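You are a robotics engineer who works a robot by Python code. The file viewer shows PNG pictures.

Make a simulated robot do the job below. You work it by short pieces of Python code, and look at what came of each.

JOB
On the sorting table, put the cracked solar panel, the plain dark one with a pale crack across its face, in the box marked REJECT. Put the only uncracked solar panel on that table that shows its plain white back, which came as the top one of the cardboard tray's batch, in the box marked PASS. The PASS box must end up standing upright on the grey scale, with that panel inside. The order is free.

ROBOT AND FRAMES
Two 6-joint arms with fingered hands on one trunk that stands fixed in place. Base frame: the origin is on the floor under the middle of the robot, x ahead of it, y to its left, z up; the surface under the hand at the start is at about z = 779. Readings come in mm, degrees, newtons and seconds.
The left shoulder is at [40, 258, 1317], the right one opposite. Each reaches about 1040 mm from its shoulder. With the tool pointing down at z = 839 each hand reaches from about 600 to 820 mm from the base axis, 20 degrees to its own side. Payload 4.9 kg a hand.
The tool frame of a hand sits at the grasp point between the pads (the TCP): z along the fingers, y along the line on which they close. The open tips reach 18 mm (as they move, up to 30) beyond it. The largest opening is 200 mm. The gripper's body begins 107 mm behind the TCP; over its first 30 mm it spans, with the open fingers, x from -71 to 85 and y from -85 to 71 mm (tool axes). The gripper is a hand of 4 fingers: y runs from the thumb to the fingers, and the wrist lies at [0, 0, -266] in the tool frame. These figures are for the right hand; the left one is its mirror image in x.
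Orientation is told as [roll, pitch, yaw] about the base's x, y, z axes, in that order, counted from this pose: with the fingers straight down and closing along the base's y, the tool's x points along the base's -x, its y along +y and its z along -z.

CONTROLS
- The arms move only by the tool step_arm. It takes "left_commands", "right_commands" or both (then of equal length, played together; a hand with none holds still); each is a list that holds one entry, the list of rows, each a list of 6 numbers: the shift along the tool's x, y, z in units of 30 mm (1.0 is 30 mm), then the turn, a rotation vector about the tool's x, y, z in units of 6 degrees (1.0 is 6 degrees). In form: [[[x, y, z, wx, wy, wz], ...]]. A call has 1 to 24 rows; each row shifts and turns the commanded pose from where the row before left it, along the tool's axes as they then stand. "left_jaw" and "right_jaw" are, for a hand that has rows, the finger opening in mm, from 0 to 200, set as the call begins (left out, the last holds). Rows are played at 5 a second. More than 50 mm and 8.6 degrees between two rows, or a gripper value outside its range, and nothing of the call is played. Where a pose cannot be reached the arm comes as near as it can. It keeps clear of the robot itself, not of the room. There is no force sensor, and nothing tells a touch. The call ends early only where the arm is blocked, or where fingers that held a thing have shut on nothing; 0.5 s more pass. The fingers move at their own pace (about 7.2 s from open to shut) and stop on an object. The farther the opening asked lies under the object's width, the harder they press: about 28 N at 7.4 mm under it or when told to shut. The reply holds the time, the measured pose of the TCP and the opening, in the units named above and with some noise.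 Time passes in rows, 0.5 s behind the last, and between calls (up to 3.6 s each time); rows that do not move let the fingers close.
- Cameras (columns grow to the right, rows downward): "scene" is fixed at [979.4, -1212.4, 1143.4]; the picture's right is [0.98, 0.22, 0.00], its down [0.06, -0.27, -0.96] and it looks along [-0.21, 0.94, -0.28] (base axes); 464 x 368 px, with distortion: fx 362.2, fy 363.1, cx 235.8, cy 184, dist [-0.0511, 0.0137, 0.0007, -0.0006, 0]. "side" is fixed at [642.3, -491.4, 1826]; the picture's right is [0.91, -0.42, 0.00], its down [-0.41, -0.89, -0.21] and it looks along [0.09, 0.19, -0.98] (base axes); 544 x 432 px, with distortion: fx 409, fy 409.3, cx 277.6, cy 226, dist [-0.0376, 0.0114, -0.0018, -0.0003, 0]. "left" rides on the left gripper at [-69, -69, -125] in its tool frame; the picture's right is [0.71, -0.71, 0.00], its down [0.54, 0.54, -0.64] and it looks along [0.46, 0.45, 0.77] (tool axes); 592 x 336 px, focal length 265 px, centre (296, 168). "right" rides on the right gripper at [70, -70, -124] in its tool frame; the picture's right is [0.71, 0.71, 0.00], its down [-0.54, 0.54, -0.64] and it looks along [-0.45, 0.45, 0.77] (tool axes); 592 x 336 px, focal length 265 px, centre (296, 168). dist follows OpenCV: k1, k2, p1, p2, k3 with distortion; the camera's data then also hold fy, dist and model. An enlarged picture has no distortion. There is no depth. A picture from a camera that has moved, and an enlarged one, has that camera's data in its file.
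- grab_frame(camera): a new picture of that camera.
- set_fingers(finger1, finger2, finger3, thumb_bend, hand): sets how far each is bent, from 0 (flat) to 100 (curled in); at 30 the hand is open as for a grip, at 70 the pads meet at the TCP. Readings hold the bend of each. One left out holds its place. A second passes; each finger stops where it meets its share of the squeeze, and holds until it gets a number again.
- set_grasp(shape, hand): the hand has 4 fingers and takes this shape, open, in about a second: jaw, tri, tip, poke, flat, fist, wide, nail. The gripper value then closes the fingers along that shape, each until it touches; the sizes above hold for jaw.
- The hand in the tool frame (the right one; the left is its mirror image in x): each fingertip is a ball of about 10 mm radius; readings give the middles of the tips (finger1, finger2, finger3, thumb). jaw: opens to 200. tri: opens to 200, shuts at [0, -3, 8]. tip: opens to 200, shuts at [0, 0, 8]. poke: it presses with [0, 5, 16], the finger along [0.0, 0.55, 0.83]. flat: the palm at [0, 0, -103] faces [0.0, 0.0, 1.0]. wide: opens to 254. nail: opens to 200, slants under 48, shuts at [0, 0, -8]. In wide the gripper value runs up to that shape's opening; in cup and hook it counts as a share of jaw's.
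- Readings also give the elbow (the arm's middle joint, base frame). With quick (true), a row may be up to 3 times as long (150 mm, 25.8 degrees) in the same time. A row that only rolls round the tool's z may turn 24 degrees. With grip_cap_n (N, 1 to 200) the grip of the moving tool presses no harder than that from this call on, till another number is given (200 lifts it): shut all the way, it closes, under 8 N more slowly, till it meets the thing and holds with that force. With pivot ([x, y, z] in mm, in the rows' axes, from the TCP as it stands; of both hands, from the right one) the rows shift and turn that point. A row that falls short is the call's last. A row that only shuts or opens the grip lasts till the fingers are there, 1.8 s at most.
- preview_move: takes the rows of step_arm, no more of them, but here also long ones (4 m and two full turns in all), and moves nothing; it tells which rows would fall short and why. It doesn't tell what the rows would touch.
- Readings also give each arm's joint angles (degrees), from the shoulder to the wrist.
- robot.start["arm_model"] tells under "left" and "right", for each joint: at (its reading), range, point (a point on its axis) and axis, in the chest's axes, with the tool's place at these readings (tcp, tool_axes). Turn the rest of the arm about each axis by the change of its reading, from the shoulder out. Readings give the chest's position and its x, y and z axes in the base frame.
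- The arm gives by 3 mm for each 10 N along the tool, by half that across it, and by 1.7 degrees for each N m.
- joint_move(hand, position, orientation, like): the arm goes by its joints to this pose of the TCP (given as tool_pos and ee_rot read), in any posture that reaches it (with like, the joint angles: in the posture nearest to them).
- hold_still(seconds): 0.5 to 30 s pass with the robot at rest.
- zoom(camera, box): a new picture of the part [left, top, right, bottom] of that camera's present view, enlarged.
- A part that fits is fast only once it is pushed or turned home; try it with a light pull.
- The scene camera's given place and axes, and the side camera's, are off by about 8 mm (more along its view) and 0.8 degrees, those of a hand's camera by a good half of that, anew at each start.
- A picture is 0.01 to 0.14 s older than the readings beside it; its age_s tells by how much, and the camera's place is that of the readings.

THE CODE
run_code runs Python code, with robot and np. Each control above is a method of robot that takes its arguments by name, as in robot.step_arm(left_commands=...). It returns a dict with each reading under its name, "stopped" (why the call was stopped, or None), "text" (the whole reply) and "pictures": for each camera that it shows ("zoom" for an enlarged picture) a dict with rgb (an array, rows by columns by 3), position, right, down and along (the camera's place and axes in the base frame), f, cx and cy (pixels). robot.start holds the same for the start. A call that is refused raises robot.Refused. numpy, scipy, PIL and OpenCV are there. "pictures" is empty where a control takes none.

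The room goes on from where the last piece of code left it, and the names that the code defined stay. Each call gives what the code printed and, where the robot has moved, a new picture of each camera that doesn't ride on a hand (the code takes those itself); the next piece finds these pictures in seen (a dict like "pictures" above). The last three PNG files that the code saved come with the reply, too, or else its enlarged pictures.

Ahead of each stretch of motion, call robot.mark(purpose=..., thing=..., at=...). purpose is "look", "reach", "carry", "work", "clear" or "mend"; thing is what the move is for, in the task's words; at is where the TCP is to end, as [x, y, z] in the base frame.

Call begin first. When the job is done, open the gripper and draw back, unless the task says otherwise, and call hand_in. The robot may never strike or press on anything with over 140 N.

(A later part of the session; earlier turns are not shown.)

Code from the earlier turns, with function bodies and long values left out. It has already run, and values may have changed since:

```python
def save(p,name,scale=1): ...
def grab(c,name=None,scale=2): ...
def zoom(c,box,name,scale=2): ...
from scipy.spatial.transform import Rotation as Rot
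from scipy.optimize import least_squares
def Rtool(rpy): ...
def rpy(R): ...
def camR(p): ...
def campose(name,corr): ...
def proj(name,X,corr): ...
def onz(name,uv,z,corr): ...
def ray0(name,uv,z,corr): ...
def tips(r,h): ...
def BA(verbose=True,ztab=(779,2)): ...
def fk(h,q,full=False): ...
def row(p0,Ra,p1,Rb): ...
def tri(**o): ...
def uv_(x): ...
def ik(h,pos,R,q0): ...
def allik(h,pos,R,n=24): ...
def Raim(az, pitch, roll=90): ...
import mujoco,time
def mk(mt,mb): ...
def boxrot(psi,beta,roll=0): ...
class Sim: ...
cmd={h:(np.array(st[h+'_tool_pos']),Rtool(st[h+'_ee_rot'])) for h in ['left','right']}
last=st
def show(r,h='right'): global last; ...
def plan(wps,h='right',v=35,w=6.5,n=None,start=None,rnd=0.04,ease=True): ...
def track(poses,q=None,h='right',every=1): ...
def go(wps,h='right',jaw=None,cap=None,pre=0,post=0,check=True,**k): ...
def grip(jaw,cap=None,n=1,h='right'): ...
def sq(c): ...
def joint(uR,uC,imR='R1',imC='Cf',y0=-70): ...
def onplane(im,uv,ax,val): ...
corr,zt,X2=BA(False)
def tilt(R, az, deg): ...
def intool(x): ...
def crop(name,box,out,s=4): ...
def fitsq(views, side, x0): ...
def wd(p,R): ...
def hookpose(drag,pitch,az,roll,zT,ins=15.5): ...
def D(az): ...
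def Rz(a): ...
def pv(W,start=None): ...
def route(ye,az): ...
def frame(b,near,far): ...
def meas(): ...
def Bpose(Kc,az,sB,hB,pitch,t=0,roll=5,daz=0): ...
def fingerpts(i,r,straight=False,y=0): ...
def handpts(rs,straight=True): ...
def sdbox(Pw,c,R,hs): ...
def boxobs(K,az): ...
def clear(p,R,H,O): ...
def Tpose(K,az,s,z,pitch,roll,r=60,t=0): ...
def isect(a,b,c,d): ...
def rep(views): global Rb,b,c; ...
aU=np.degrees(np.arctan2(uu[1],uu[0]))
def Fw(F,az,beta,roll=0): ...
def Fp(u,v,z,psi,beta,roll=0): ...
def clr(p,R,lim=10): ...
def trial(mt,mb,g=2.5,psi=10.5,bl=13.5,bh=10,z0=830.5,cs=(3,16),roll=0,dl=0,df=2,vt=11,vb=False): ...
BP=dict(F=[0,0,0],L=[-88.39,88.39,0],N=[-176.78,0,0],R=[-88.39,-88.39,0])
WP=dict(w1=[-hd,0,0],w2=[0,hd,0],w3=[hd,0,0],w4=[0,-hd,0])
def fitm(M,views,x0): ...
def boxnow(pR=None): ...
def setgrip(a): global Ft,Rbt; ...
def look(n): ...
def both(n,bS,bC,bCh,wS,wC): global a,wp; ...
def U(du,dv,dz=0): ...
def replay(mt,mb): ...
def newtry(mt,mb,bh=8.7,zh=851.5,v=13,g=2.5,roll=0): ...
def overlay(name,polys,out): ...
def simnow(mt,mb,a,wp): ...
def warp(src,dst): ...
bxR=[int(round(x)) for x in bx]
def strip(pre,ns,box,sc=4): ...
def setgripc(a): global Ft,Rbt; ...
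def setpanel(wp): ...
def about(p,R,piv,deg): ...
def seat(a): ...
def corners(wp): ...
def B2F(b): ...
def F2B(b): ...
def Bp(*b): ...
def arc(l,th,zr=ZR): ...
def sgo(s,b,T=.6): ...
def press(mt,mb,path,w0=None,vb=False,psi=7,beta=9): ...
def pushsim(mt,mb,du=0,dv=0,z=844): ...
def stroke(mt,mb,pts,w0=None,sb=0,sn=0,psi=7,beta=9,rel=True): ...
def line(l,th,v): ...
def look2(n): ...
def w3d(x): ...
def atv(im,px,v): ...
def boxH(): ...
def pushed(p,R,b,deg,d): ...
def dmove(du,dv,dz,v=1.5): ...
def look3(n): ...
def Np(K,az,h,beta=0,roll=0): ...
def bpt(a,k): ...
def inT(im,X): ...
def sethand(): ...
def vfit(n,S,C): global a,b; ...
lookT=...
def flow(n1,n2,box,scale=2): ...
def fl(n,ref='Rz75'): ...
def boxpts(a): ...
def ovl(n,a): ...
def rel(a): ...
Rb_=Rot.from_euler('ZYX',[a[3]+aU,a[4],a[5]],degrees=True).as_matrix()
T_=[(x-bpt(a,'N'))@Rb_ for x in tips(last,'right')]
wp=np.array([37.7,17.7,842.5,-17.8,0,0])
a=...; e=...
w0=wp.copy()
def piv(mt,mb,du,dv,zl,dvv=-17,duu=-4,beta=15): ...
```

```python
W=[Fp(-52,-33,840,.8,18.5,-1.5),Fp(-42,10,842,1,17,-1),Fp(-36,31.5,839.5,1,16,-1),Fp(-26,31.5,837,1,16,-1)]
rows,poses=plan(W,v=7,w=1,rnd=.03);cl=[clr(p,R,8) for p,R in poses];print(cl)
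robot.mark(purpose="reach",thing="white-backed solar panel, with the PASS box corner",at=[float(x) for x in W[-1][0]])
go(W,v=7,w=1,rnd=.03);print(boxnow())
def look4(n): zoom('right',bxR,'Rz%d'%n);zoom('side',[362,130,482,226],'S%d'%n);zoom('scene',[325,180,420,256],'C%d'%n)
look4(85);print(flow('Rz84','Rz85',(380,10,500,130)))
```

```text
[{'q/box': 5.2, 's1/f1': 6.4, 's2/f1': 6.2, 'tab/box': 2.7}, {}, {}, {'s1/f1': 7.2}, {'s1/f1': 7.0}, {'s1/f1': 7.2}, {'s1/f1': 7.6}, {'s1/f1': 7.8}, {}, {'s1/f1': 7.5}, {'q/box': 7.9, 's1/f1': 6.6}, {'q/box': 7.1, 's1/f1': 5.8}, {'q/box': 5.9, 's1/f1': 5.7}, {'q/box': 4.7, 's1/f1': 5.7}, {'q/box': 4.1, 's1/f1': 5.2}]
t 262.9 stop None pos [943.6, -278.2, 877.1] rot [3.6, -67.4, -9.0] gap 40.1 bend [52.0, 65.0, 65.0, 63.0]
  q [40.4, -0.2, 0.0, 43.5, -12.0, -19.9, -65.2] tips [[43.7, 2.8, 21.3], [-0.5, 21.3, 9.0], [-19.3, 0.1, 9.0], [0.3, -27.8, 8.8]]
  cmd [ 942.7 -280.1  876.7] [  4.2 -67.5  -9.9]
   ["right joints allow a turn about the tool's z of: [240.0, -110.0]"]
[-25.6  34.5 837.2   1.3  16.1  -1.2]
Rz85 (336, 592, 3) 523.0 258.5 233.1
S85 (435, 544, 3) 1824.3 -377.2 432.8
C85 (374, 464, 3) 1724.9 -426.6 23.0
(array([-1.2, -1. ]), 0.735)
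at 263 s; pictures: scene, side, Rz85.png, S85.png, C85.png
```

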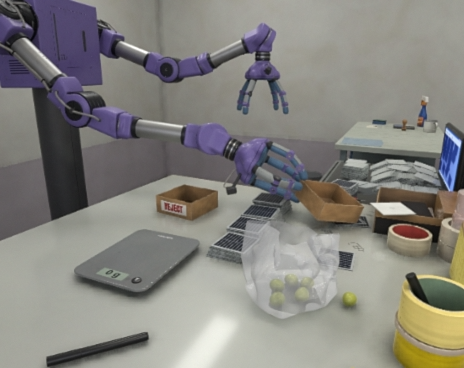

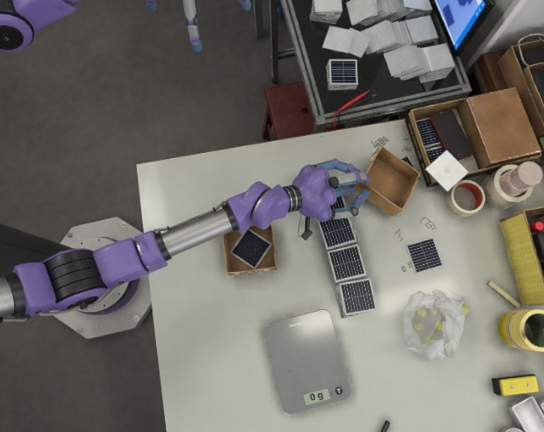

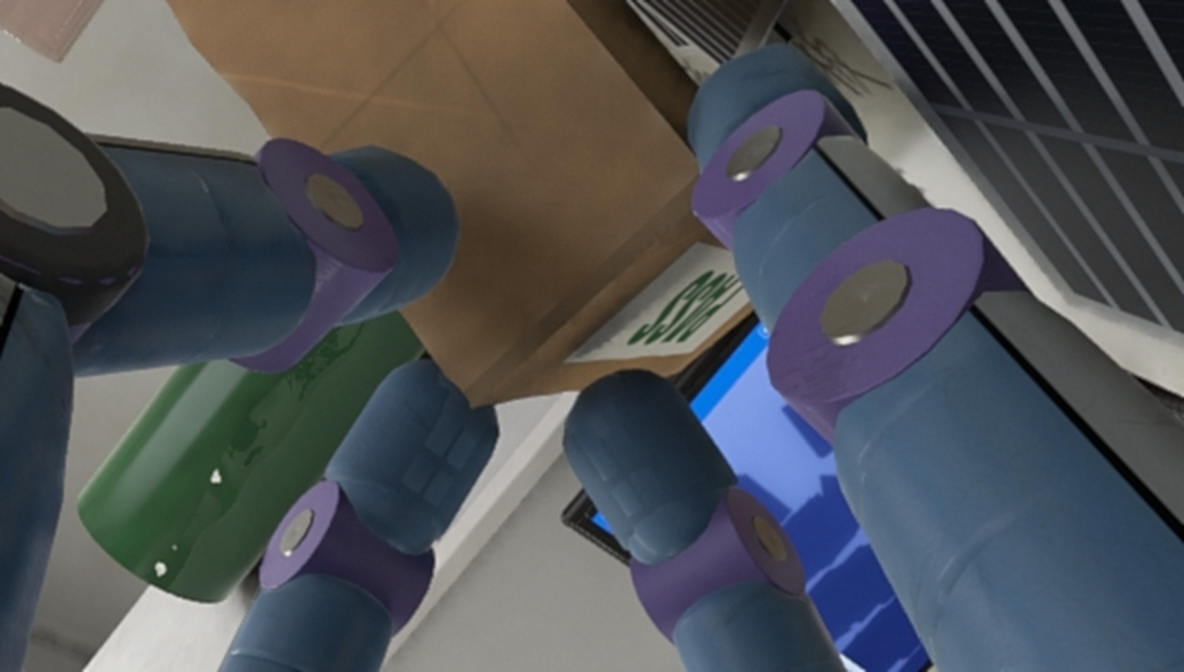

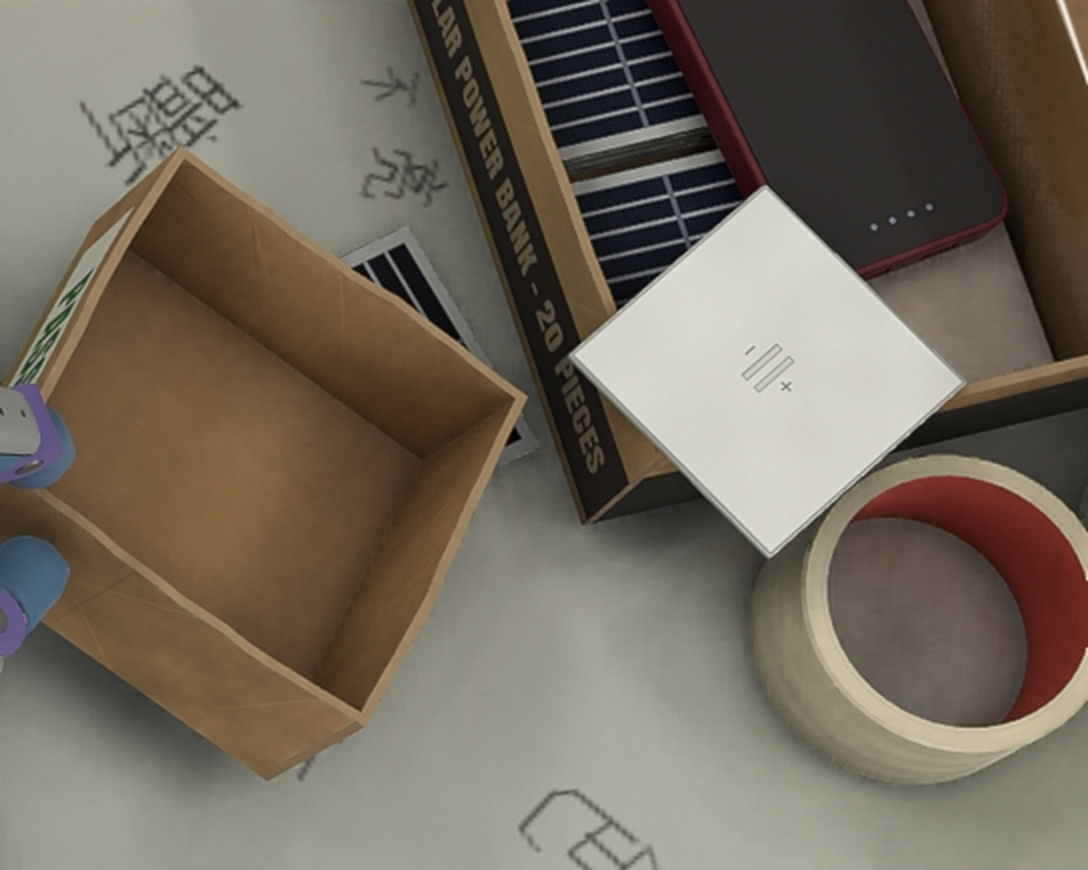

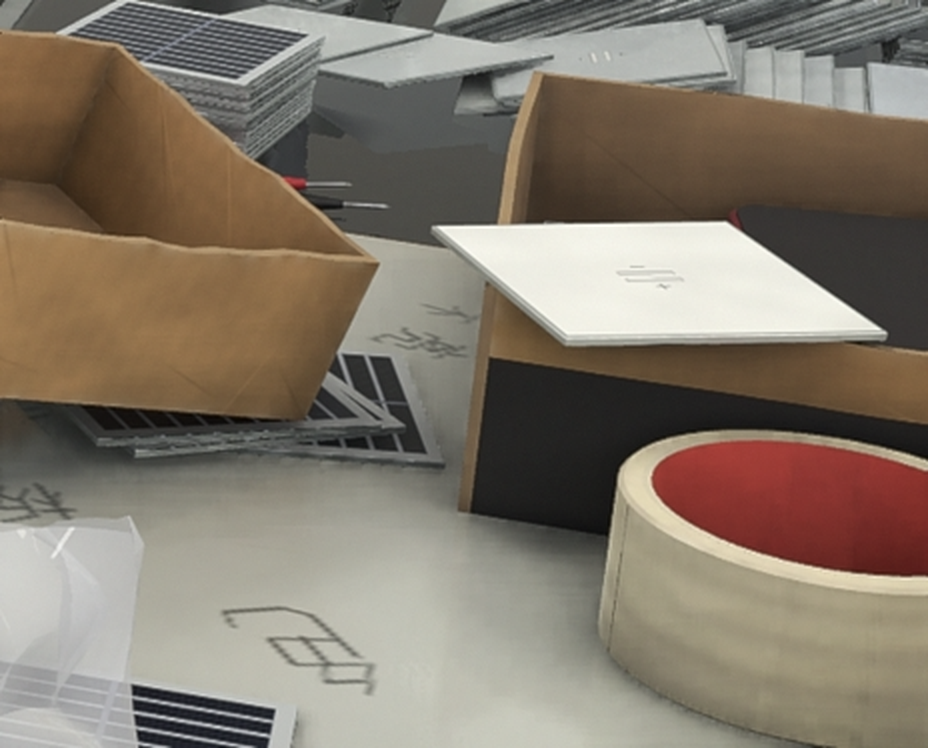

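```python
vfit(85,[(528,398),(182,145),(365,725),(268,781)],[(379,262),(304,419)]);rel(a)
w,e=fitm(WP,{'S85':dict(w1=(569,355),w2=(765,184),w3=(967,383),w4=(770,554)),'C85':dict(w1=(432,227),w2=(728,222),w3=(888,333),w4=(566,338))},wp);print(w,e,corners(w))
```

```text
box [-27.3  28.  833.2  -0.5  17.4  -0.9] 1.2 vertex [-42.2  27.3 785.5] [-41.9  27.3 785.9]
[array([ 10.2,   4.2, -56.8]), array([ -0.1,  21.4, -11.5]), array([4.1, 0.4, 7.1]), array([  5.3, -27.4, -12.6])] side gaps [np.float64(5.18225082527842), np.float64(5.65022946383516)]
N,Nb in tool [array([-11.9,   0.1,   5.6]), array([37.9, -0.2, 10.1])] yaw,-rho,roll [-6.6 -5.2  0.3]
[ 37.8  18.1 842.1 -17.8  -0.2   0.1] 1.9 [[-15.6  35.3 842. ]
 [ 55.   71.5 842.2]
 [ 91.2   1.  842.3]
 [ 20.7 -35.3 842. ]]
at 263 s; pictures: none, as the robot has not moved
```

```python
setgripc(a);p,R=cmd['right']
W=[(p+U(3,1.5,2.6),R),(p+U(21.5,4.2,2.4),R)]
robot.mark(purpose="reach",thing="white-backed solar panel, with the PASS box corner",at=[float(x) for x in W[-1][0]])
go(W,v=3.5,rnd=.03);print(boxnow())
look4(86)
```

```text
Ft [-28.3 -17.1 181.1]
t 265.1 stop None pos [963.7, -278.9, 879.6] rot [3.6, -67.4, -9.1] gap 40.5 bend [52.0, 65.0, 65.0, 63.0]
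  q [47.0, -0.1, 0.0, 32.4, -18.4, -15.1, -61.0] tips [[43.7, 2.8, 21.3], [-0.5, 21.3, 9.0], [-20.5, 0.0, 8.9], [0.3, -27.8, 8.8]]
  cmd [ 964.6 -280.3  879.1] [  4.2 -67.5  -9.9]
   ["right joints allow a turn about the tool's z of: [230.0, -110.0]"]
[ -7.   34.  835.9  -0.3  17.4  -1.1]
Rz86 (336, 592, 3) 523.0 258.5 233.1
S86 (435, 544, 3) 1824.3 -377.2 432.8
C86 (374, 464, 3) 1724.9 -426.6 23.0
at 265 s; pictures: scene, side, Rz86.png, S86.png, C86.png
```

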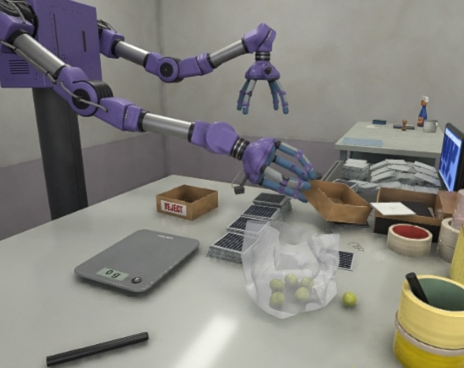

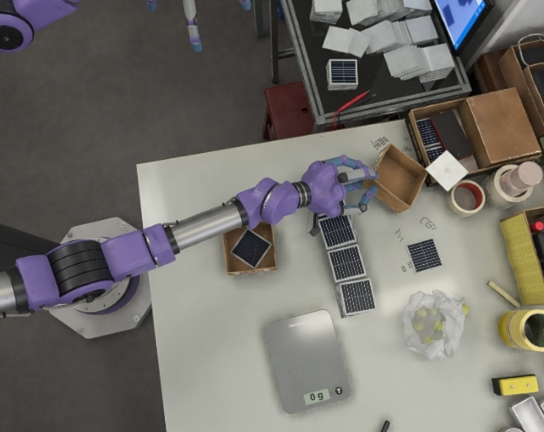

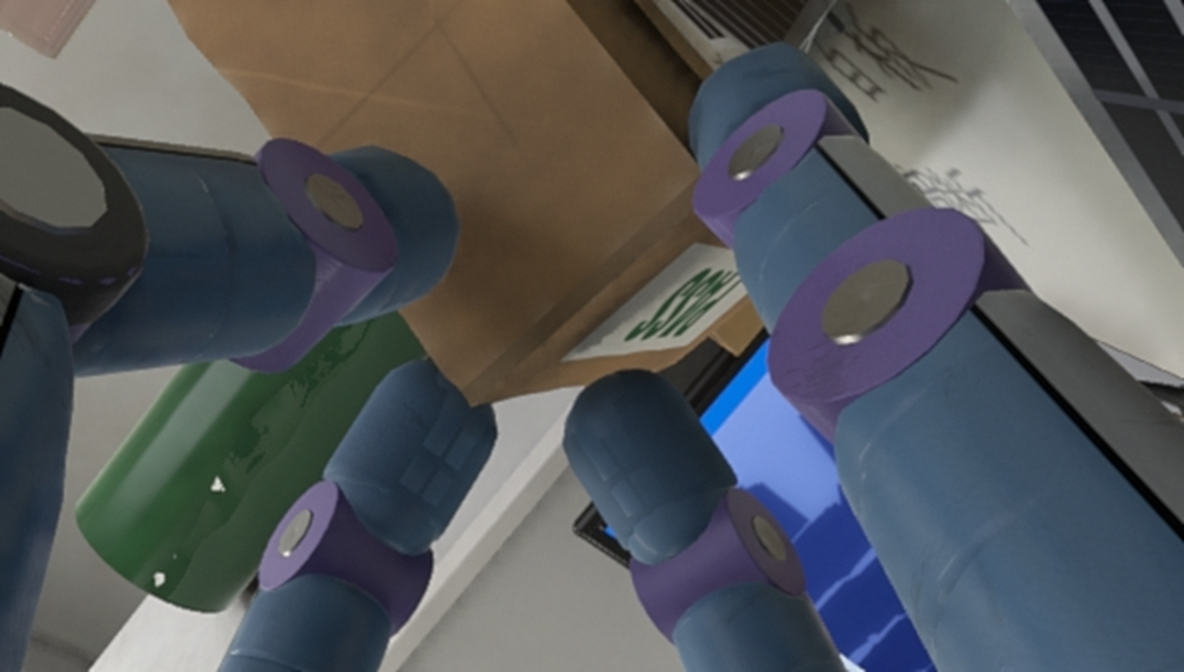

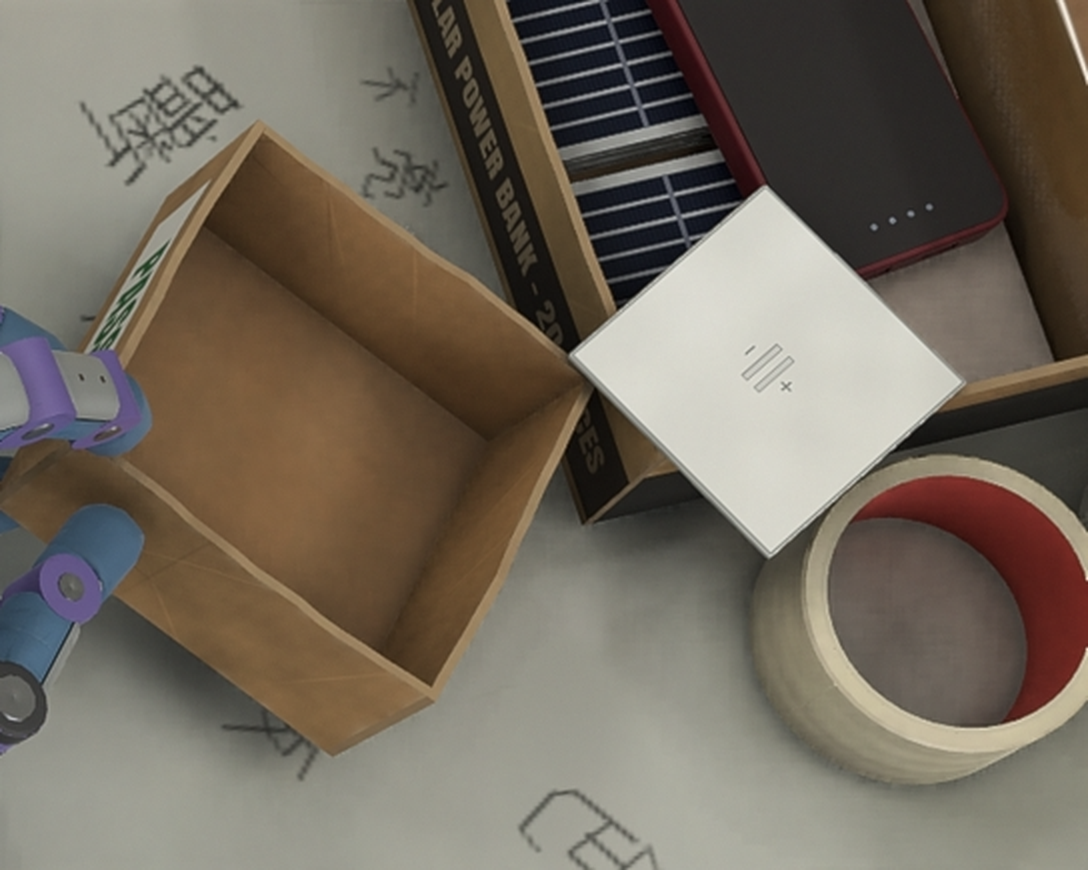

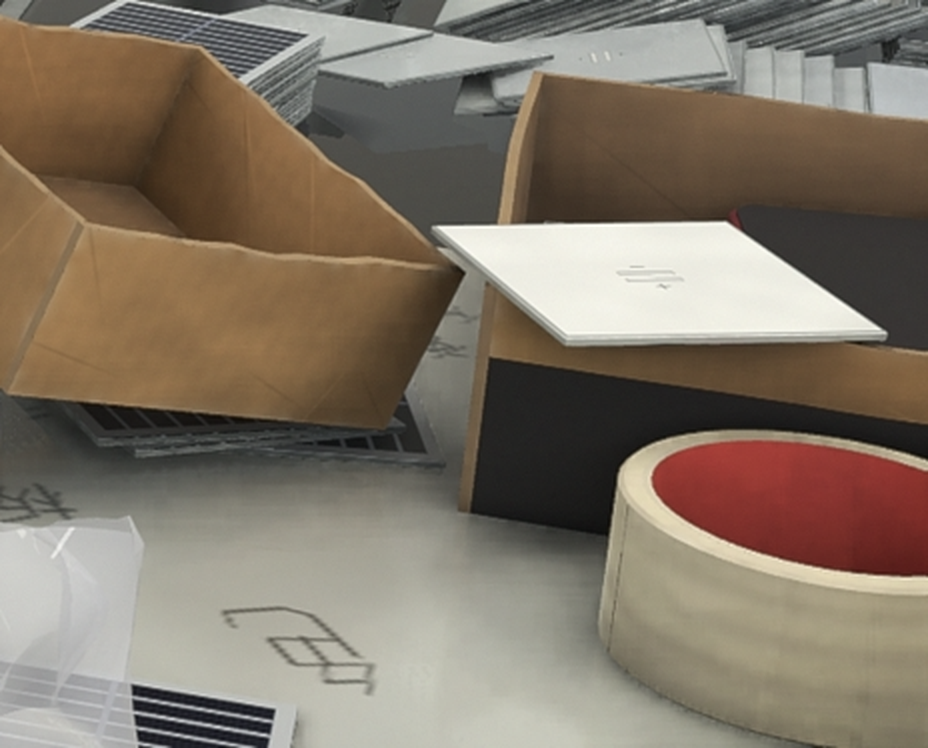

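```python
a,e=fitm(BP,{'S86':dict(L=(260,120),R=(437,703),Rb=(335,757),Lb=(169,195)),'C86':dict(F=(465,270),Fb=(388,428),L=(202,46),R=(85,221),Rb=(9,393))},a);print(a,e,F2B(a));seat(a);rel(a)
print(flow('Rz85','Rz86',(630,270,730,345)),flow('Rz84','Rz85',(630,270,730,345)))
```

```text
[ -5.5  28.5 834.2  -1.2  17.8  -0.7] 3.1 [-20.8  28.2 786.6  -1.2  17.8  -0.7]
[array([  8.3,   4.5, -57.3]), array([ -2.5,  21.9, -12.2]), array([1.7, 1. , 7.8]), array([  3.3, -26.9, -12.9])] side gaps [np.float64(7.247093466168373), np.float64(6.646814850812696)]
N,Nb in tool [array([-12.6,  -0.8,   7.8]), array([37.2, -0.6, 12. ])] yaw,-rho,roll [-7.2 -4.8  0.8]
(array([-2.9, -4.4]), 0.878) (array([-4.2, -4. ]), 0.858)
at 265 s; pictures: none, as the robot has not moved
```

```python
setgripc(a)
W=[Fp(-5.5,32,837.2,a[3],a[4],-3.5),Fp(-5.8,32,844,a[3],a[4],-3.8),Fp(-9.5,16,844.2,a[3],a[4],-3.8)]
robot.mark(purpose="work",thing="white-backed solar panel, swung square to the tray wall with the PASS box corner",at=[float(x) for x in W[-1][0]])
go(W,v=2.5,w=1,rnd=.02);print(boxnow())
look4(87)
```

```text
Ft [-27.1 -20.8 181.5]
t 268.4 stop None pos [960.8, -292.7, 889.9] rot [-3.3, -67.2, -2.1] gap 40.5 bend [52.0, 65.0, 65.0, 63.0]
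  q [44.6, 0.7, 0.0, 38.3, -11.9, -19.0, -68.0] tips [[43.7, 2.8, 21.3], [-0.5, 21.3, 9.0], [-20.5, -0.7, 10.6], [0.3, -27.8, 8.8]]
  cmd [ 958.1 -292.4  889.2] [ -3.5 -67.1  -1.9]
   ["right joints allow a turn about the tool's z of: [240.0, -100.0]"]
[ -6.8  16.1 845.1  -1.3  17.7  -3.7]
Rz87 (336, 592, 3) 523.0 258.5 233.1
S87 (435, 544, 3) 1824.3 -377.2 432.8
C87 (374, 464, 3) 1724.9 -426.6 23.0
at 269 s; pictures: scene, side, Rz87.png, S87.png, C87.png
```

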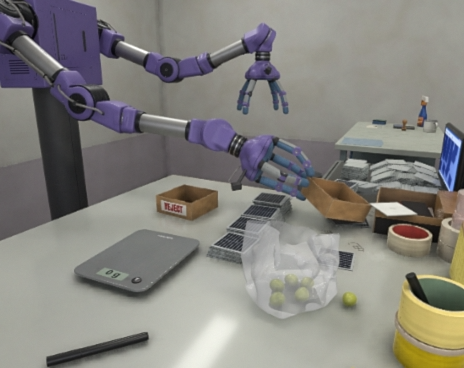

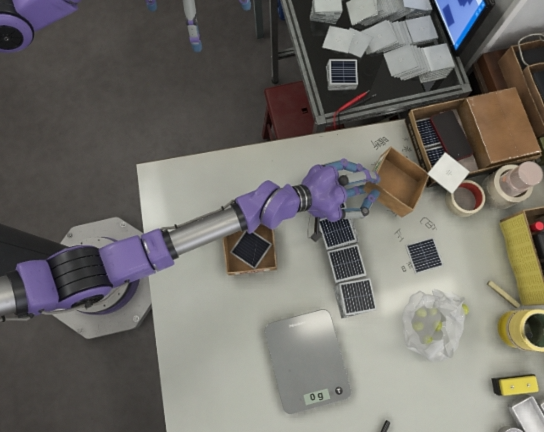

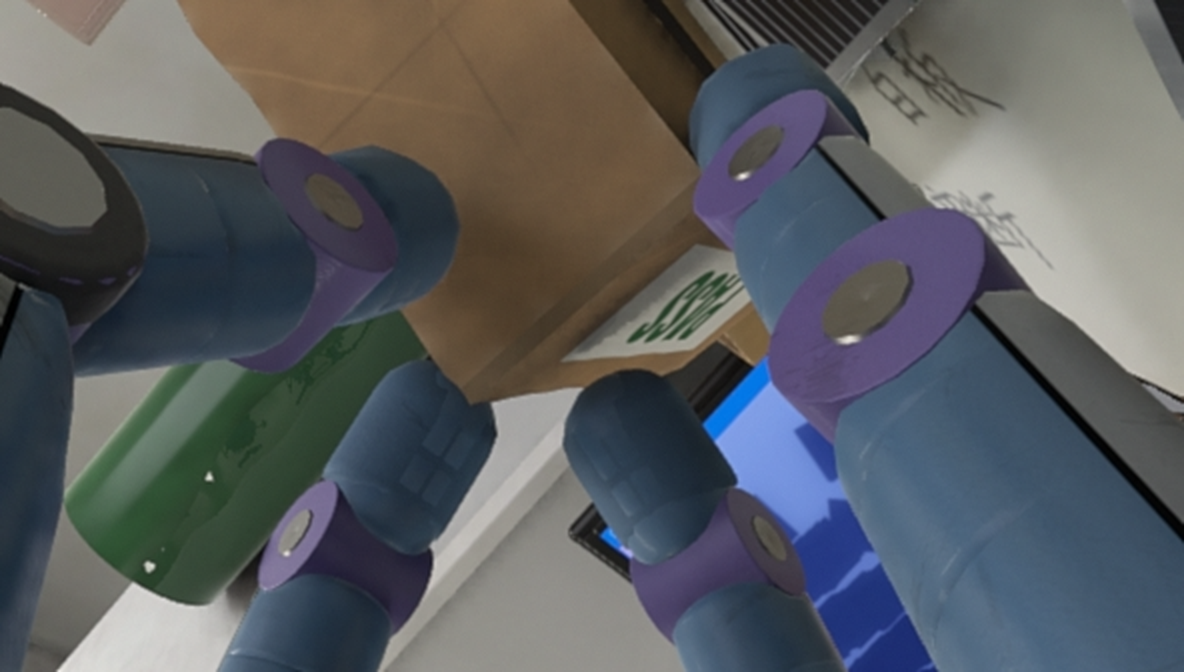

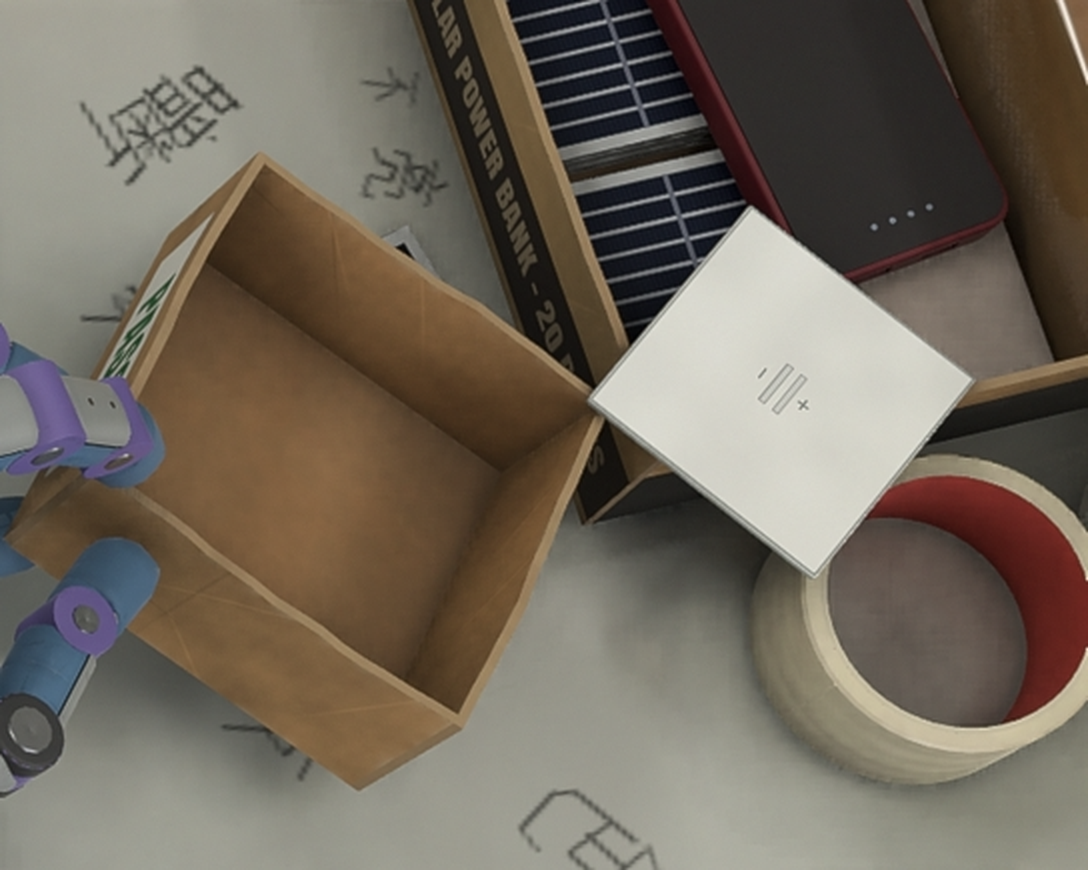

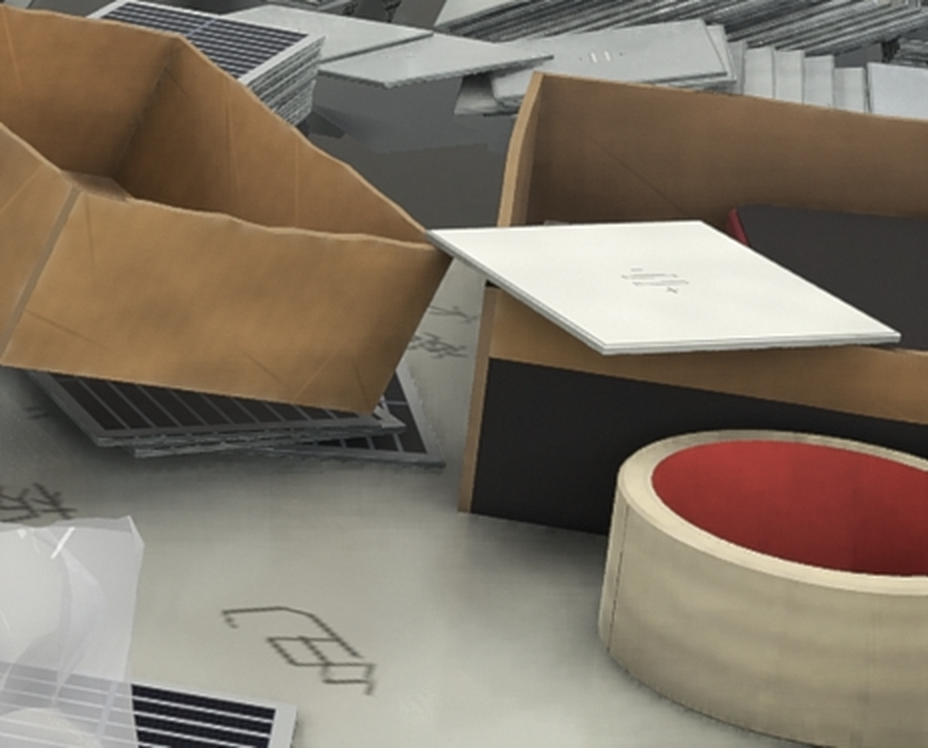

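```python
a,e=fitm(BP,{'S87':dict(L=(261,151),R=(464,730),Rb=(359,791),Lb=(167,236),Nb=(4,540)),'C87':dict(Fb=(373,414),L=(182,35),R=(79,190),Rb=(0,365))},a);print(a,e,F2B(a));seat(a);rel(a)
def pfit(n,S,C):
    global wp
    ks=['w1','w2','w3','w4'];wp,e=fitm(WP,{'S%d'%n:{k:u for k,u in zip(ks,S) if u},'C%d'%n:{k:u for k,u in zip(ks,C) if u}},wp);print('panel',wp,e);print(corners(wp))
pfit(87,[(588,398),(750,204),(976,381),(816,574)],[(427,231),(700,220),(901,335),(604,347)])
```

```text
[ -8.2  18.4 842.   -0.4  18.6  -2.9] 2.4 [-24.1  16.  794.6  -0.4  18.6  -2.9]
[array([ 10.9,   3.1, -56.4]), array([ -0.2,  20.9, -11.6]), array([ 5. , -0.5,  8.5]), array([  4.7, -27.9, -11.9])] side gaps [np.float64(4.958739001869551), np.float64(6.4424659028041305)]
N,Nb in tool [array([-11.7,   0.4,   6.3]), array([38.2,  0.8,  9.7])] yaw,-rho,roll [-6.1 -3.9  1. ]
panel [ 39.   10.9 844.   -9.7   2.   -0.7] 2.8
[[-16.3  20.3 845.9]
 [ 48.4  66.1 843.3]
 [ 94.2   1.4 842.1]
 [ 29.5 -44.4 844.6]]
at 269 s; pictures: none, as the robot has not moved
```

```python
def mk2(mu,w,start,kz=52.,bv=10.,mt=None):
    q=np.roll((Rot.from_euler('z',w[3]+45,degrees=True)).as_quat(),1);mt=mt or mu
    xml=f'''<mujoco><option timestep="0.0005" cone="elliptic" impratio="20" integrator="implicitfast"/><default><geom solref="0.003 1" solimp="0.98 0.995 0.0005" condim="3"/></default><worldbody>
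<geom type="plane" size="1 1 .1" pos="0 0 0.7784" friction="0.3"/>
<geom type="box" size=".0025 .09 .031" pos=".0025 .09 .8092" friction="{mt}"/><geom type="box" size=".13 .0025 .031" pos=".135 .0025 .8092" friction="{mt}"/>
<body pos="{w[0]/1e3} {w[1]/1e3} .8413" quat="{q[0]} {q[1]} {q[2]} {q[3]}"><freejoint/><geom type="box" size=".03965 .03965 .0011" mass=".0255" friction="0.01"/></body>
<body gravcomp="1"><joint type="slide" axis="1 0 0"/><joint type="slide" axis="0 1 0" damping="{bv}"/><joint type="slide" axis="0 0 1"/><geom type="sphere" size=".001" pos="0 0 .001" mass=".015" friction="{mu}"/></body>
</worldbody></mujoco>'''
    m=mujoco.MjModel.from_xml_string(xml);d=mujoco.MjData(m)
    m.jnt_stiffness[1]=1500;m.dof_damping[6]=8;m.jnt_stiffness[3]=kz;m.dof_damping[8]=1.5
    d.qpos[7:10]=np.array(start)/1e3;m.qpos_spring[7:10]=d.qpos[7:10];return m,d
def st2(d):
    e=(Rot.from_quat(np.roll(d.qpos[3:7],-1))*Rot.from_euler('z',-45,degrees=True));n=e.apply([0,0,1])
    return np.array([*(d.qpos[:2]*1e3),e.as_euler('ZYX',degrees=True)[0],np.degrees(np.arctan2(-n[0],n[2])),np.degrees(np.arctan2(-n[1],n[2])),*(d.qpos[7:10]*1e3)])
def go2(m,d,u,z,T=.6,hold=.6):
    s=m.qpos_spring[[7,9]].copy();t=np.array([u,z])/1e3;n=int(T*200)
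    for i in range(n+int(hold*200)):
        x=min(1,(i+1)/n);m.qpos_spring[[7,9]]=s+(t-s)*x*x*(3-2*x);mujoco.mj_step(m,d,10)
    return st2(d)
for mu in (.2,.3):
  for path in ([(12.5,17),(14.5,17),(16.5,16),(18.5,15),(22,14),(26,13.5),(32,13.5),(38,14)],[(12.5,19),(14.5,19),(16.5,18),(18.5,17),(22,16.5),(26,16.5),(32,17),(38,18)]):
    m,d=mk2(mu,wp,[-12.5,18.5,843]);print(mu)
    for l,dp in path: print('  ',l,dp,go2(m,d,-l,842.4-dp))
    print('   rel',go2(m,d,-l,845))
```

```text
0.2
   12.5 17 [ 38.3  10.9  -9.9   8.8  -0.  -12.7  18.5 840.5]
   14.5 17 [-51.9 -19.1 -51.9  17.   -1.7 -14.5  20.6 825.4]
   16.5 16 [-56.5 -19.4 -48.9   0.    0.  -16.5  20.6 826.4]
   18.5 15 [-56.5 -19.4 -48.9   0.    0.  -18.5  20.6 827.4]
   22 14 [-56.5 -19.4 -48.9   0.    0.  -22.   20.6 828.4]
   26 13.5 [-56.5 -19.4 -48.9   0.    0.  -26.   20.6 828.9]
   32 13.5 [-56.5 -19.4 -48.9   0.    0.  -32.   20.6 828.9]
   38 14 [-56.5 -19.4 -48.9   0.    0.  -38.   20.6 828.4]
   rel [-56.5 -19.4 -48.9   0.    0.  -38.   20.6 845. ]
0.2
   12.5 19 [-18.6  -2.5 -62.9  58.4  -0.9 -12.6  18.9 825. ]
   14.5 19 [-18.6  -2.4 -62.   57.9   0.  -14.5  19.  823.4]
   16.5 18 [-18.6  -2.4 -62.   57.9   0.  -16.5  19.  824.4]
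   18.5 17 [-18.6  -2.4 -62.   57.9   0.  -18.5  19.  825.4]
   22 16.5 [-18.6  -2.4 -62.   57.9   0.  -22.   19.  825.9]
   26 16.5 [-18.6  -2.4 -62.   57.9   0.  -26.   19.  825.9]
   32 17 [-18.6  -2.4 -62.   57.9   0.  -32.   19.  825.4]
   38 18 [-18.6  -2.4 -62.   57.9   0.  -38.   19.  824.4]
   rel [-18.6  -2.4 -62.   57.9   0.  -38.   19.  845. ]
0.3
   12.5 17 [ 38.3  10.9  -9.9   9.   -0.  -12.7  18.5 840.4]
   14.5 17 [ 35.8  10.6 -10.8  20.3  -0.  -14.6  18.6 837.2]
   16.5 16 [ 32.2   8.7 -14.   24.    0.  -16.6  19.3 835.3]
   18.5 15 [ 29.6   6.2 -18.3  23.4   0.  -18.6  20.4 834.6]
   22 14 [ 25.3   3.5 -22.9  22.6   0.  -22.1  21.6 833.5]
   26 13.5 [ 20.3   1.3 -26.9  21.7   0.  -26.   22.8 832.3]
   32 13.5 [ 13.4  -0.5 -30.3  20.5   0.  -32.   23.8 830.6]
   38 14 [  6.2  -1.8 -33.3  19.6   0.  -38.   24.7 829.1]
   rel [  6.9  -2.  -33.    0.    6.8 -38.   24.8 845.4]
0.3
   12.5 19 [-17.6  -5.3 -63.7  59.5  -1.  -12.6  19.  824.4]
   14.5 19 [-17.7  -5.1 -62.7  58.9   0.  -14.5  19.2 823.4]
   16.5 18 [-17.7  -5.1 -62.7  58.9   0.  -16.5  19.2 824.4]
   18.5 17 [-17.7  -5.1 -62.7  58.9   0.  -18.5  19.2 825.4]
   22 16.5 [-17.7  -5.1 -62.7  58.9   0.  -22.   19.2 825.9]
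   26 16.5 [-17.7  -5.1 -62.7  58.9   0.  -26.   19.2 825.9]
   32 17 [-17.7  -5.1 -62.7  58.9   0.  -32.   19.2 825.4]
   38 18 [-17.7  -5.1 -62.7  58.9   0.  -38.   19.2 824.4]
   rel [-17.7  -5.1 -62.7  58.9   0.  -38.   19.2 845. ]
at 269 s; pictures: none, as the robot has not moved
```

```python
p,R=cmd['right']
W=[(p+U(-3.5,0,-8),R),(p+U(-17,0,-7),R)]
robot.mark(purpose="clear",thing="white-backed solar panel, laid back on the tray rim",at=[float(x) for x in W[-1][0]])
go(W,v=3,rnd=.03);print(boxnow())
look4(88)
np.set_printoptions(precision=2)
for n1,n2 in [('Rz85','Rz86'),('Rz86','Rz87'),('Rz87','Rz88')]:
    print(n1,n2,'label',flow(n1,n2,(635,280,715,340)),'N',flow(n1,n2,(450,380,500,420)),'f3',flow(n1,n2,(268,498,340,575)),'f1',flow(n1,n2,(720,105,800,195)),'x',flow(n1,n2,(385,8,500,110)))
np.set_printoptions(precision=1)
```

```text
t 270.8 stop None pos [943.4, -289.5, 881.7] rot [-3.5, -67.3, -2.1] gap 40.5 bend [52.0, 65.0, 65.0, 63.0]
  q [40.1, 0.5, 0.0, 44.8, -10.4, -21.2, -68.6] tips [[43.7, 2.8, 21.3], [-0.5, 21.3, 9.0], [-20.5, -0.7, 10.6], [0.3, -27.8, 8.8]]
  cmd [ 941.5 -288.9  882.2] [ -3.5 -67.1  -1.9]
   ["right joints allow a turn about the tool's z of: [240.0, -100.0]"]
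[-24.4  15.1 837.3  -1.5  17.6  -3.8]
Rz88 (336, 592, 3) 523.0 258.5 233.1
S88 (435, 544, 3) 1824.3 -377.2 432.8
C88 (374, 464, 3) 1724.9 -426.6 23.0
Rz85 Rz86 label (array([-2.94, -4.24]), 0.913) N (array([-2.17, -1.49]), 0.994) f3 (array([-1.1 ,  0.37]), 0.998) f1 (array([ 1.14, -0.84]), 0.977) x (array([-1.24, -1.48]), 0.969)
Rz86 Rz87 label (array([3.6 , 2.99]), 0.932) N (array([-1.09, -1.36]), 0.993) f3 (array([-0.05, -0.55]), 0.994) f1 (array([0.89, 0.43]), 0.972) x (array([ 3.89, -0.49]), 0.961)
Rz87 Rz88 label (array([-1.2,  0.4]), 0.984) N (array([0.27, 1.  ]), 0.997) f3 (array([0.86, 1.07]), 0.964) f1 (array([-0.29,  0.09]), 0.967) x (array([-0.97,  1.03]), 0.984)
at 271 s; pictures: scene, side, Rz88.png, S88.png, C88.png
```

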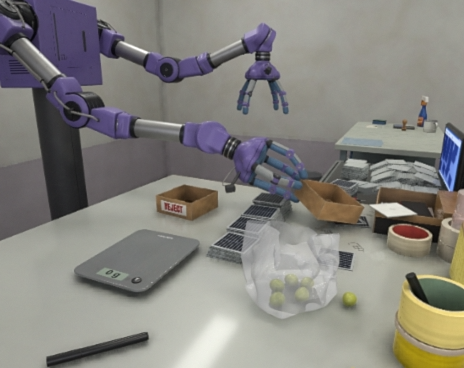

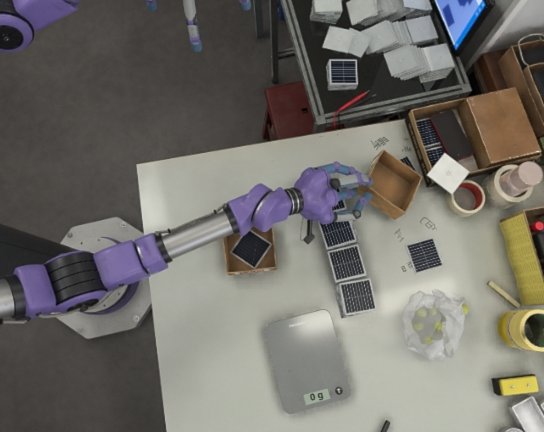

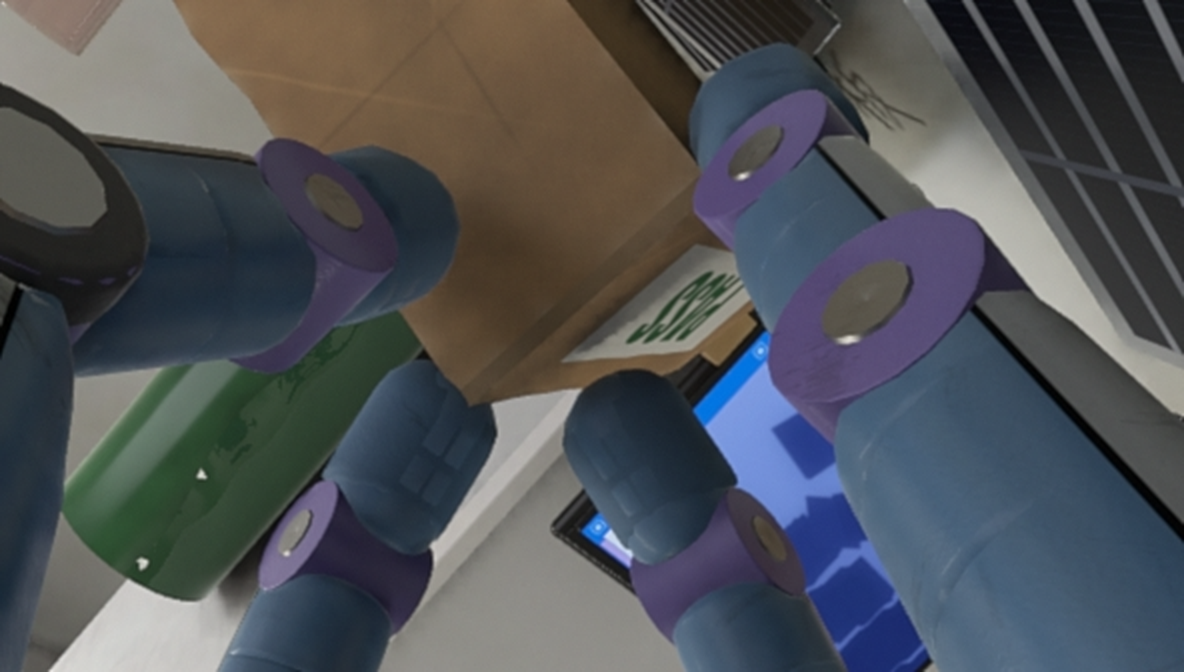

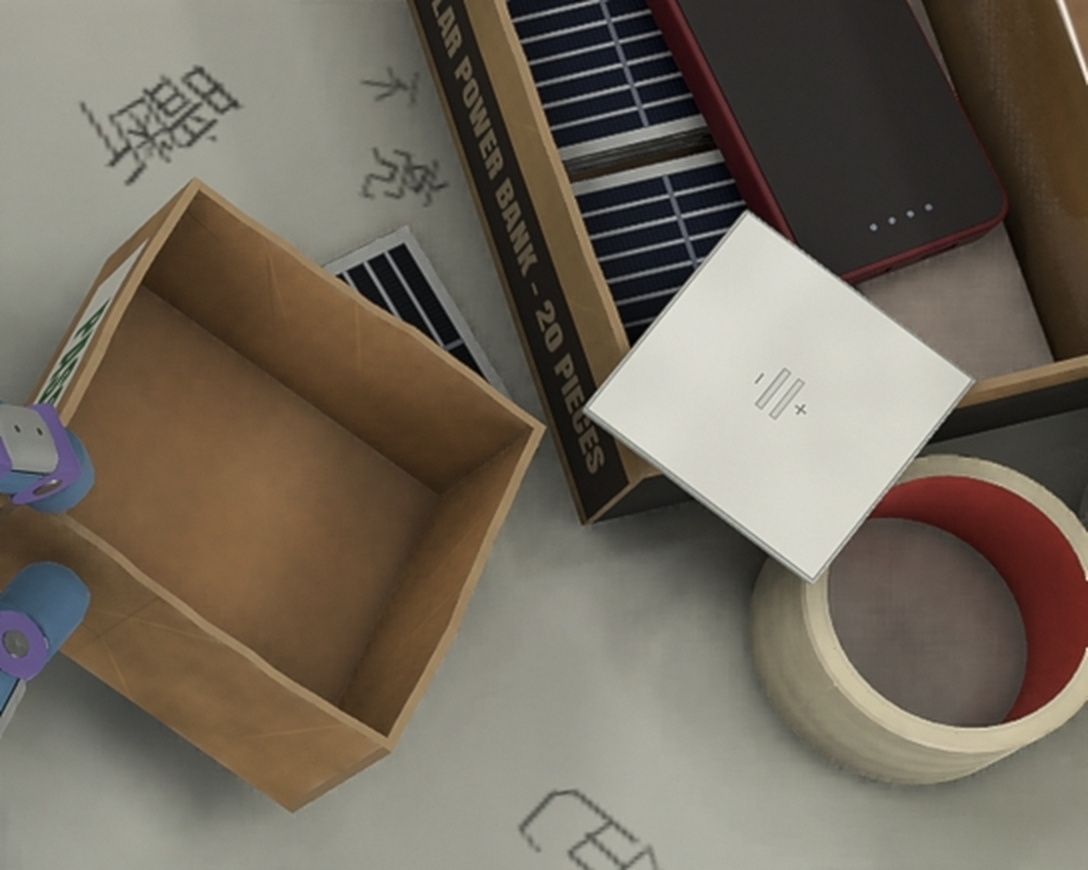

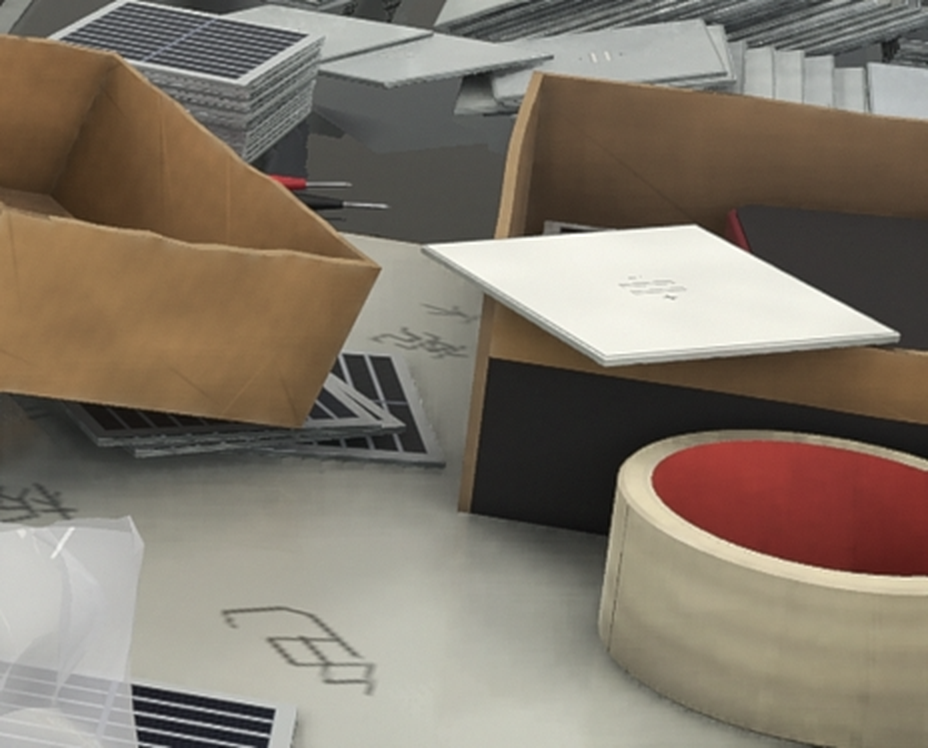

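```python
vfit(88,[(545,427),(195,177),(393,751),(292,812)],[(382,267),(301,428)]);rel(a)
pfit(88,[(583,407),(746,208),(976,381),(812,580)],[(421,246),(697,224),(900,335),(603,358)])
pm,Rm=meas();Rb_=Rot.from_euler('ZYX',[a[3]+aU,a[4],a[5]],degrees=True).as_matrix();N_=bpt(a,'N')
def onwall(px,sg):
    r=least_squares(lambda x:proj('Rz88',N_+Rb_@[x[0],sg*x[0],x[1]],corr)-px,[30,-25]);return np.array([r.x[0],sg*r.x[0],r.x[1]])
pts=[onwall((675,310),1),np.zeros(3),onwall((440,50),-1)];print(pts)
c0=np.array([7,2,-25.])
def res(x,F): return np.concatenate([proj('Rz88',N_+Rb_@(c0+Rot.from_rotvec(np.radians(x[:3])).apply(q-c0)+[x[3],0,0]),corr)-proj('Rz88',N_+Rb_@q,corr)-f for q,f in zip(pts,F)])
np.set_printoptions(precision=2)
for F in ([(-2.94,-4.24),(-2.17,-1.49),(-1.24,-1.48)],[(3.6,2.99),(-1.09,-1.36),(3.89,-.49)],[(-1.2,.4),(.27,1),(-.97,1.03)],[(.02,3.46),(-.04,1.2),(-.63,1.77)],[(-.87,1.7),(-.4,.88),(-.76,1.49)]):
    r=least_squares(res,np.zeros(4),args=(np.array(F),));print('roll,pitch(down),yaw,fwd',r.x,np.abs(r.fun).max().round(2))
np.set_printoptions(precision=1)
```

```text
box [-26.   17.9 835.1  -0.5  18.3  -3.1] 1.4 vertex [-41.7  15.4 787.8] [-41.5  15.4 788. ]
[array([ 11.3,   2.9, -56.9]), array([  0.3,  20.6, -12.1]), array([ 5.6, -0.8,  7.9]), array([  5.2, -28.3, -12.6])] side gaps [np.float64(4.3694778981601115), np.float64(6.319422797214351)]
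N,Nb in tool [array([-12.3,   0.8,   5.7]), array([37.6,  1.1,  9.3])] yaw,-rho,roll [-6.1 -4.   0.8]
panel [ 38.5  10.2 842.1  -9.3  -0.1   0.2] 2.2
[[-16.8  19.2 842. ]
 [ 47.6  65.5 842.3]
 [ 93.9   1.1 842.2]
 [ 29.5 -45.2 841.9]]
[array([ 31.,  31., -25.]), array([0., 0., 0.]), array([ 33.1, -33.1, -29.9])]
roll,pitch(down),yaw,fwd [ 0.24  0.12 -1.02  0.42] 1.98
roll,pitch(down),yaw,fwd [ 0.04  0.59  1.31 -0.04] 0.16
roll,pitch(down),yaw,fwd [ 0.06 -0.43 -0.21 -0.12] 0.18
roll,pitch(down),yaw,fwd [ 0.07 -0.79  0.59 -0.14] 0.4
roll,pitch(down),yaw,fwd [ 0.11 -0.65  0.18 -0.07] 0.67
at 271 s; pictures: none, as the robot has not moved
```

```python
def mk2(mu,w,start,kz=86.,bv=10.,mt=None,beta=4):
    q=np.roll((Rot.from_euler('z',w[3]+45,degrees=True)).as_quat(),1);mt=mt or mu;g=np.radians(beta+8.5)
    xml=f'''<mujoco><option timestep="0.0005" cone="elliptic" impratio="20" integrator="implicitfast"/><default><geom solref="0.003 1" solimp="0.98 0.995 0.0005" condim="3"/></default><worldbody>
<geom type="plane" size="1 1 .1" pos="0 0 0.7784" friction="0.3"/>
<geom type="box" size=".0025 .09 .031" pos=".0025 .09 .8092" friction="{mt}"/><geom type="box" size=".13 .0025 .031" pos=".135 .0025 .8092" friction="{mt}"/>
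<body pos="{w[0]/1e3} {w[1]/1e3} .8413" quat="{q[0]} {q[1]} {q[2]} {q[3]}"><freejoint/><geom type="box" size=".03965 .03965 .0011" mass=".0255" friction="0.01"/></body>
<body gravcomp="1" pos="{start[0]/1e3} {start[1]/1e3} {start[2]/1e3}"><joint type="slide" axis="1 0 0" stiffness="2000" damping="40" armature=".3"/><joint type="slide" axis="0 0 1" stiffness="100000" damping="1000" armature="3"/><joint type="slide" axis="0 1 0" damping="{bv}"/><joint type="slide" axis="{np.sin(g)} 0 {np.cos(g)}" stiffness="{kz}" damping="1.5"/><geom type="sphere" size=".001" pos="0 0 .001" mass=".015" friction="{mu}"/></body>
</worldbody></mujoco>'''
    m=mujoco.MjModel.from_xml_string(xml);d=mujoco.MjData(m);return m,d
def st2(d):
    e=(Rot.from_quat(np.roll(d.qpos[3:7],-1))*Rot.from_euler('z',-45,degrees=True));n=e.apply([0,0,1])
    return np.array([*(d.qpos[:2]*1e3),e.as_euler('ZYX',degrees=True)[0],np.degrees(np.arctan2(-n[0],n[2])),np.degrees(np.arctan2(-n[1],n[2])),*(d.xpos[2]*1e3)])
def go2(m,d,du,dz,T=.5,hold=.5):
    s=m.qpos_spring[[7,8]].copy();t=s+np.array([du,dz])/1e3;n=int(T*200)
    for i in range(n+int(hold*200)):
        x=min(1,(i+1)/n);m.qpos_spring[[7,8]]=s+(t-s)*x*x*(3-2*x);mujoco.mj_step(m,d,10)
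    return st2(d)
for beta in (15,3):
 for kz in (86,57):
  for mu in (.2,.3,.45):
    m,d=mk2(mu,wp,[-13,18,842.5],kz=kz,beta=beta);g=np.radians(beta+8.5);L=[]
    for i in range(50):
        s=go2(m,d,-.5*np.sin(g),-.5*np.cos(g),.2,.2)
        if s[3]>1: L.append((i*.5+.5,round(s[3])))
        if s[3]>40: break
    print(beta,kz,mu,'start',L[0][0],[x[1] for x in L])
```

```text
15 86 0.2 start 9.0 [4, 7, 10, 14, 19, 23, 27, 30]
15 86 0.3 start 9.0 [2, 5, 8, 11, 14, 17, 21, 25, 28, 31, 33, 35, 19]
15 86 0.45 start 9.0 [2, 3, 6, 9, 11, 14, 17, 20, 22]
15 57 0.2 start 13.0 [3, 8, 13, 27, 35]
15 57 0.3 start 13.0 [1, 4, 8, 13, 19, 29, 35, 38, 22]
15 57 0.45 start 13.0 [1, 2, 3, 7, 11, 16, 20, 23]
3 86 0.2 start 9.0 [2, 4, 7, 10, 14, 19, 24, 32, 45]
3 86 0.3 start 9.0 [2, 3, 6, 9, 12, 15, 18, 24, 29, 35, 40]
3 86 0.45 start 9.0 [2, 3, 5, 8, 10, 13, 16, 19, 22, 25, 30, 34, 38, 42]
3 57 0.2 start 13.5 [3, 6, 9, 14, 23, 45]
3 57 0.3 start 13.5 [3, 5, 8, 11, 15, 20, 36, 50]
3 57 0.45 start 13.5 [3, 4, 6, 8, 11, 15, 19, 24, 32, 45]
at 271 s; pictures: none, as the robot has not moved
```

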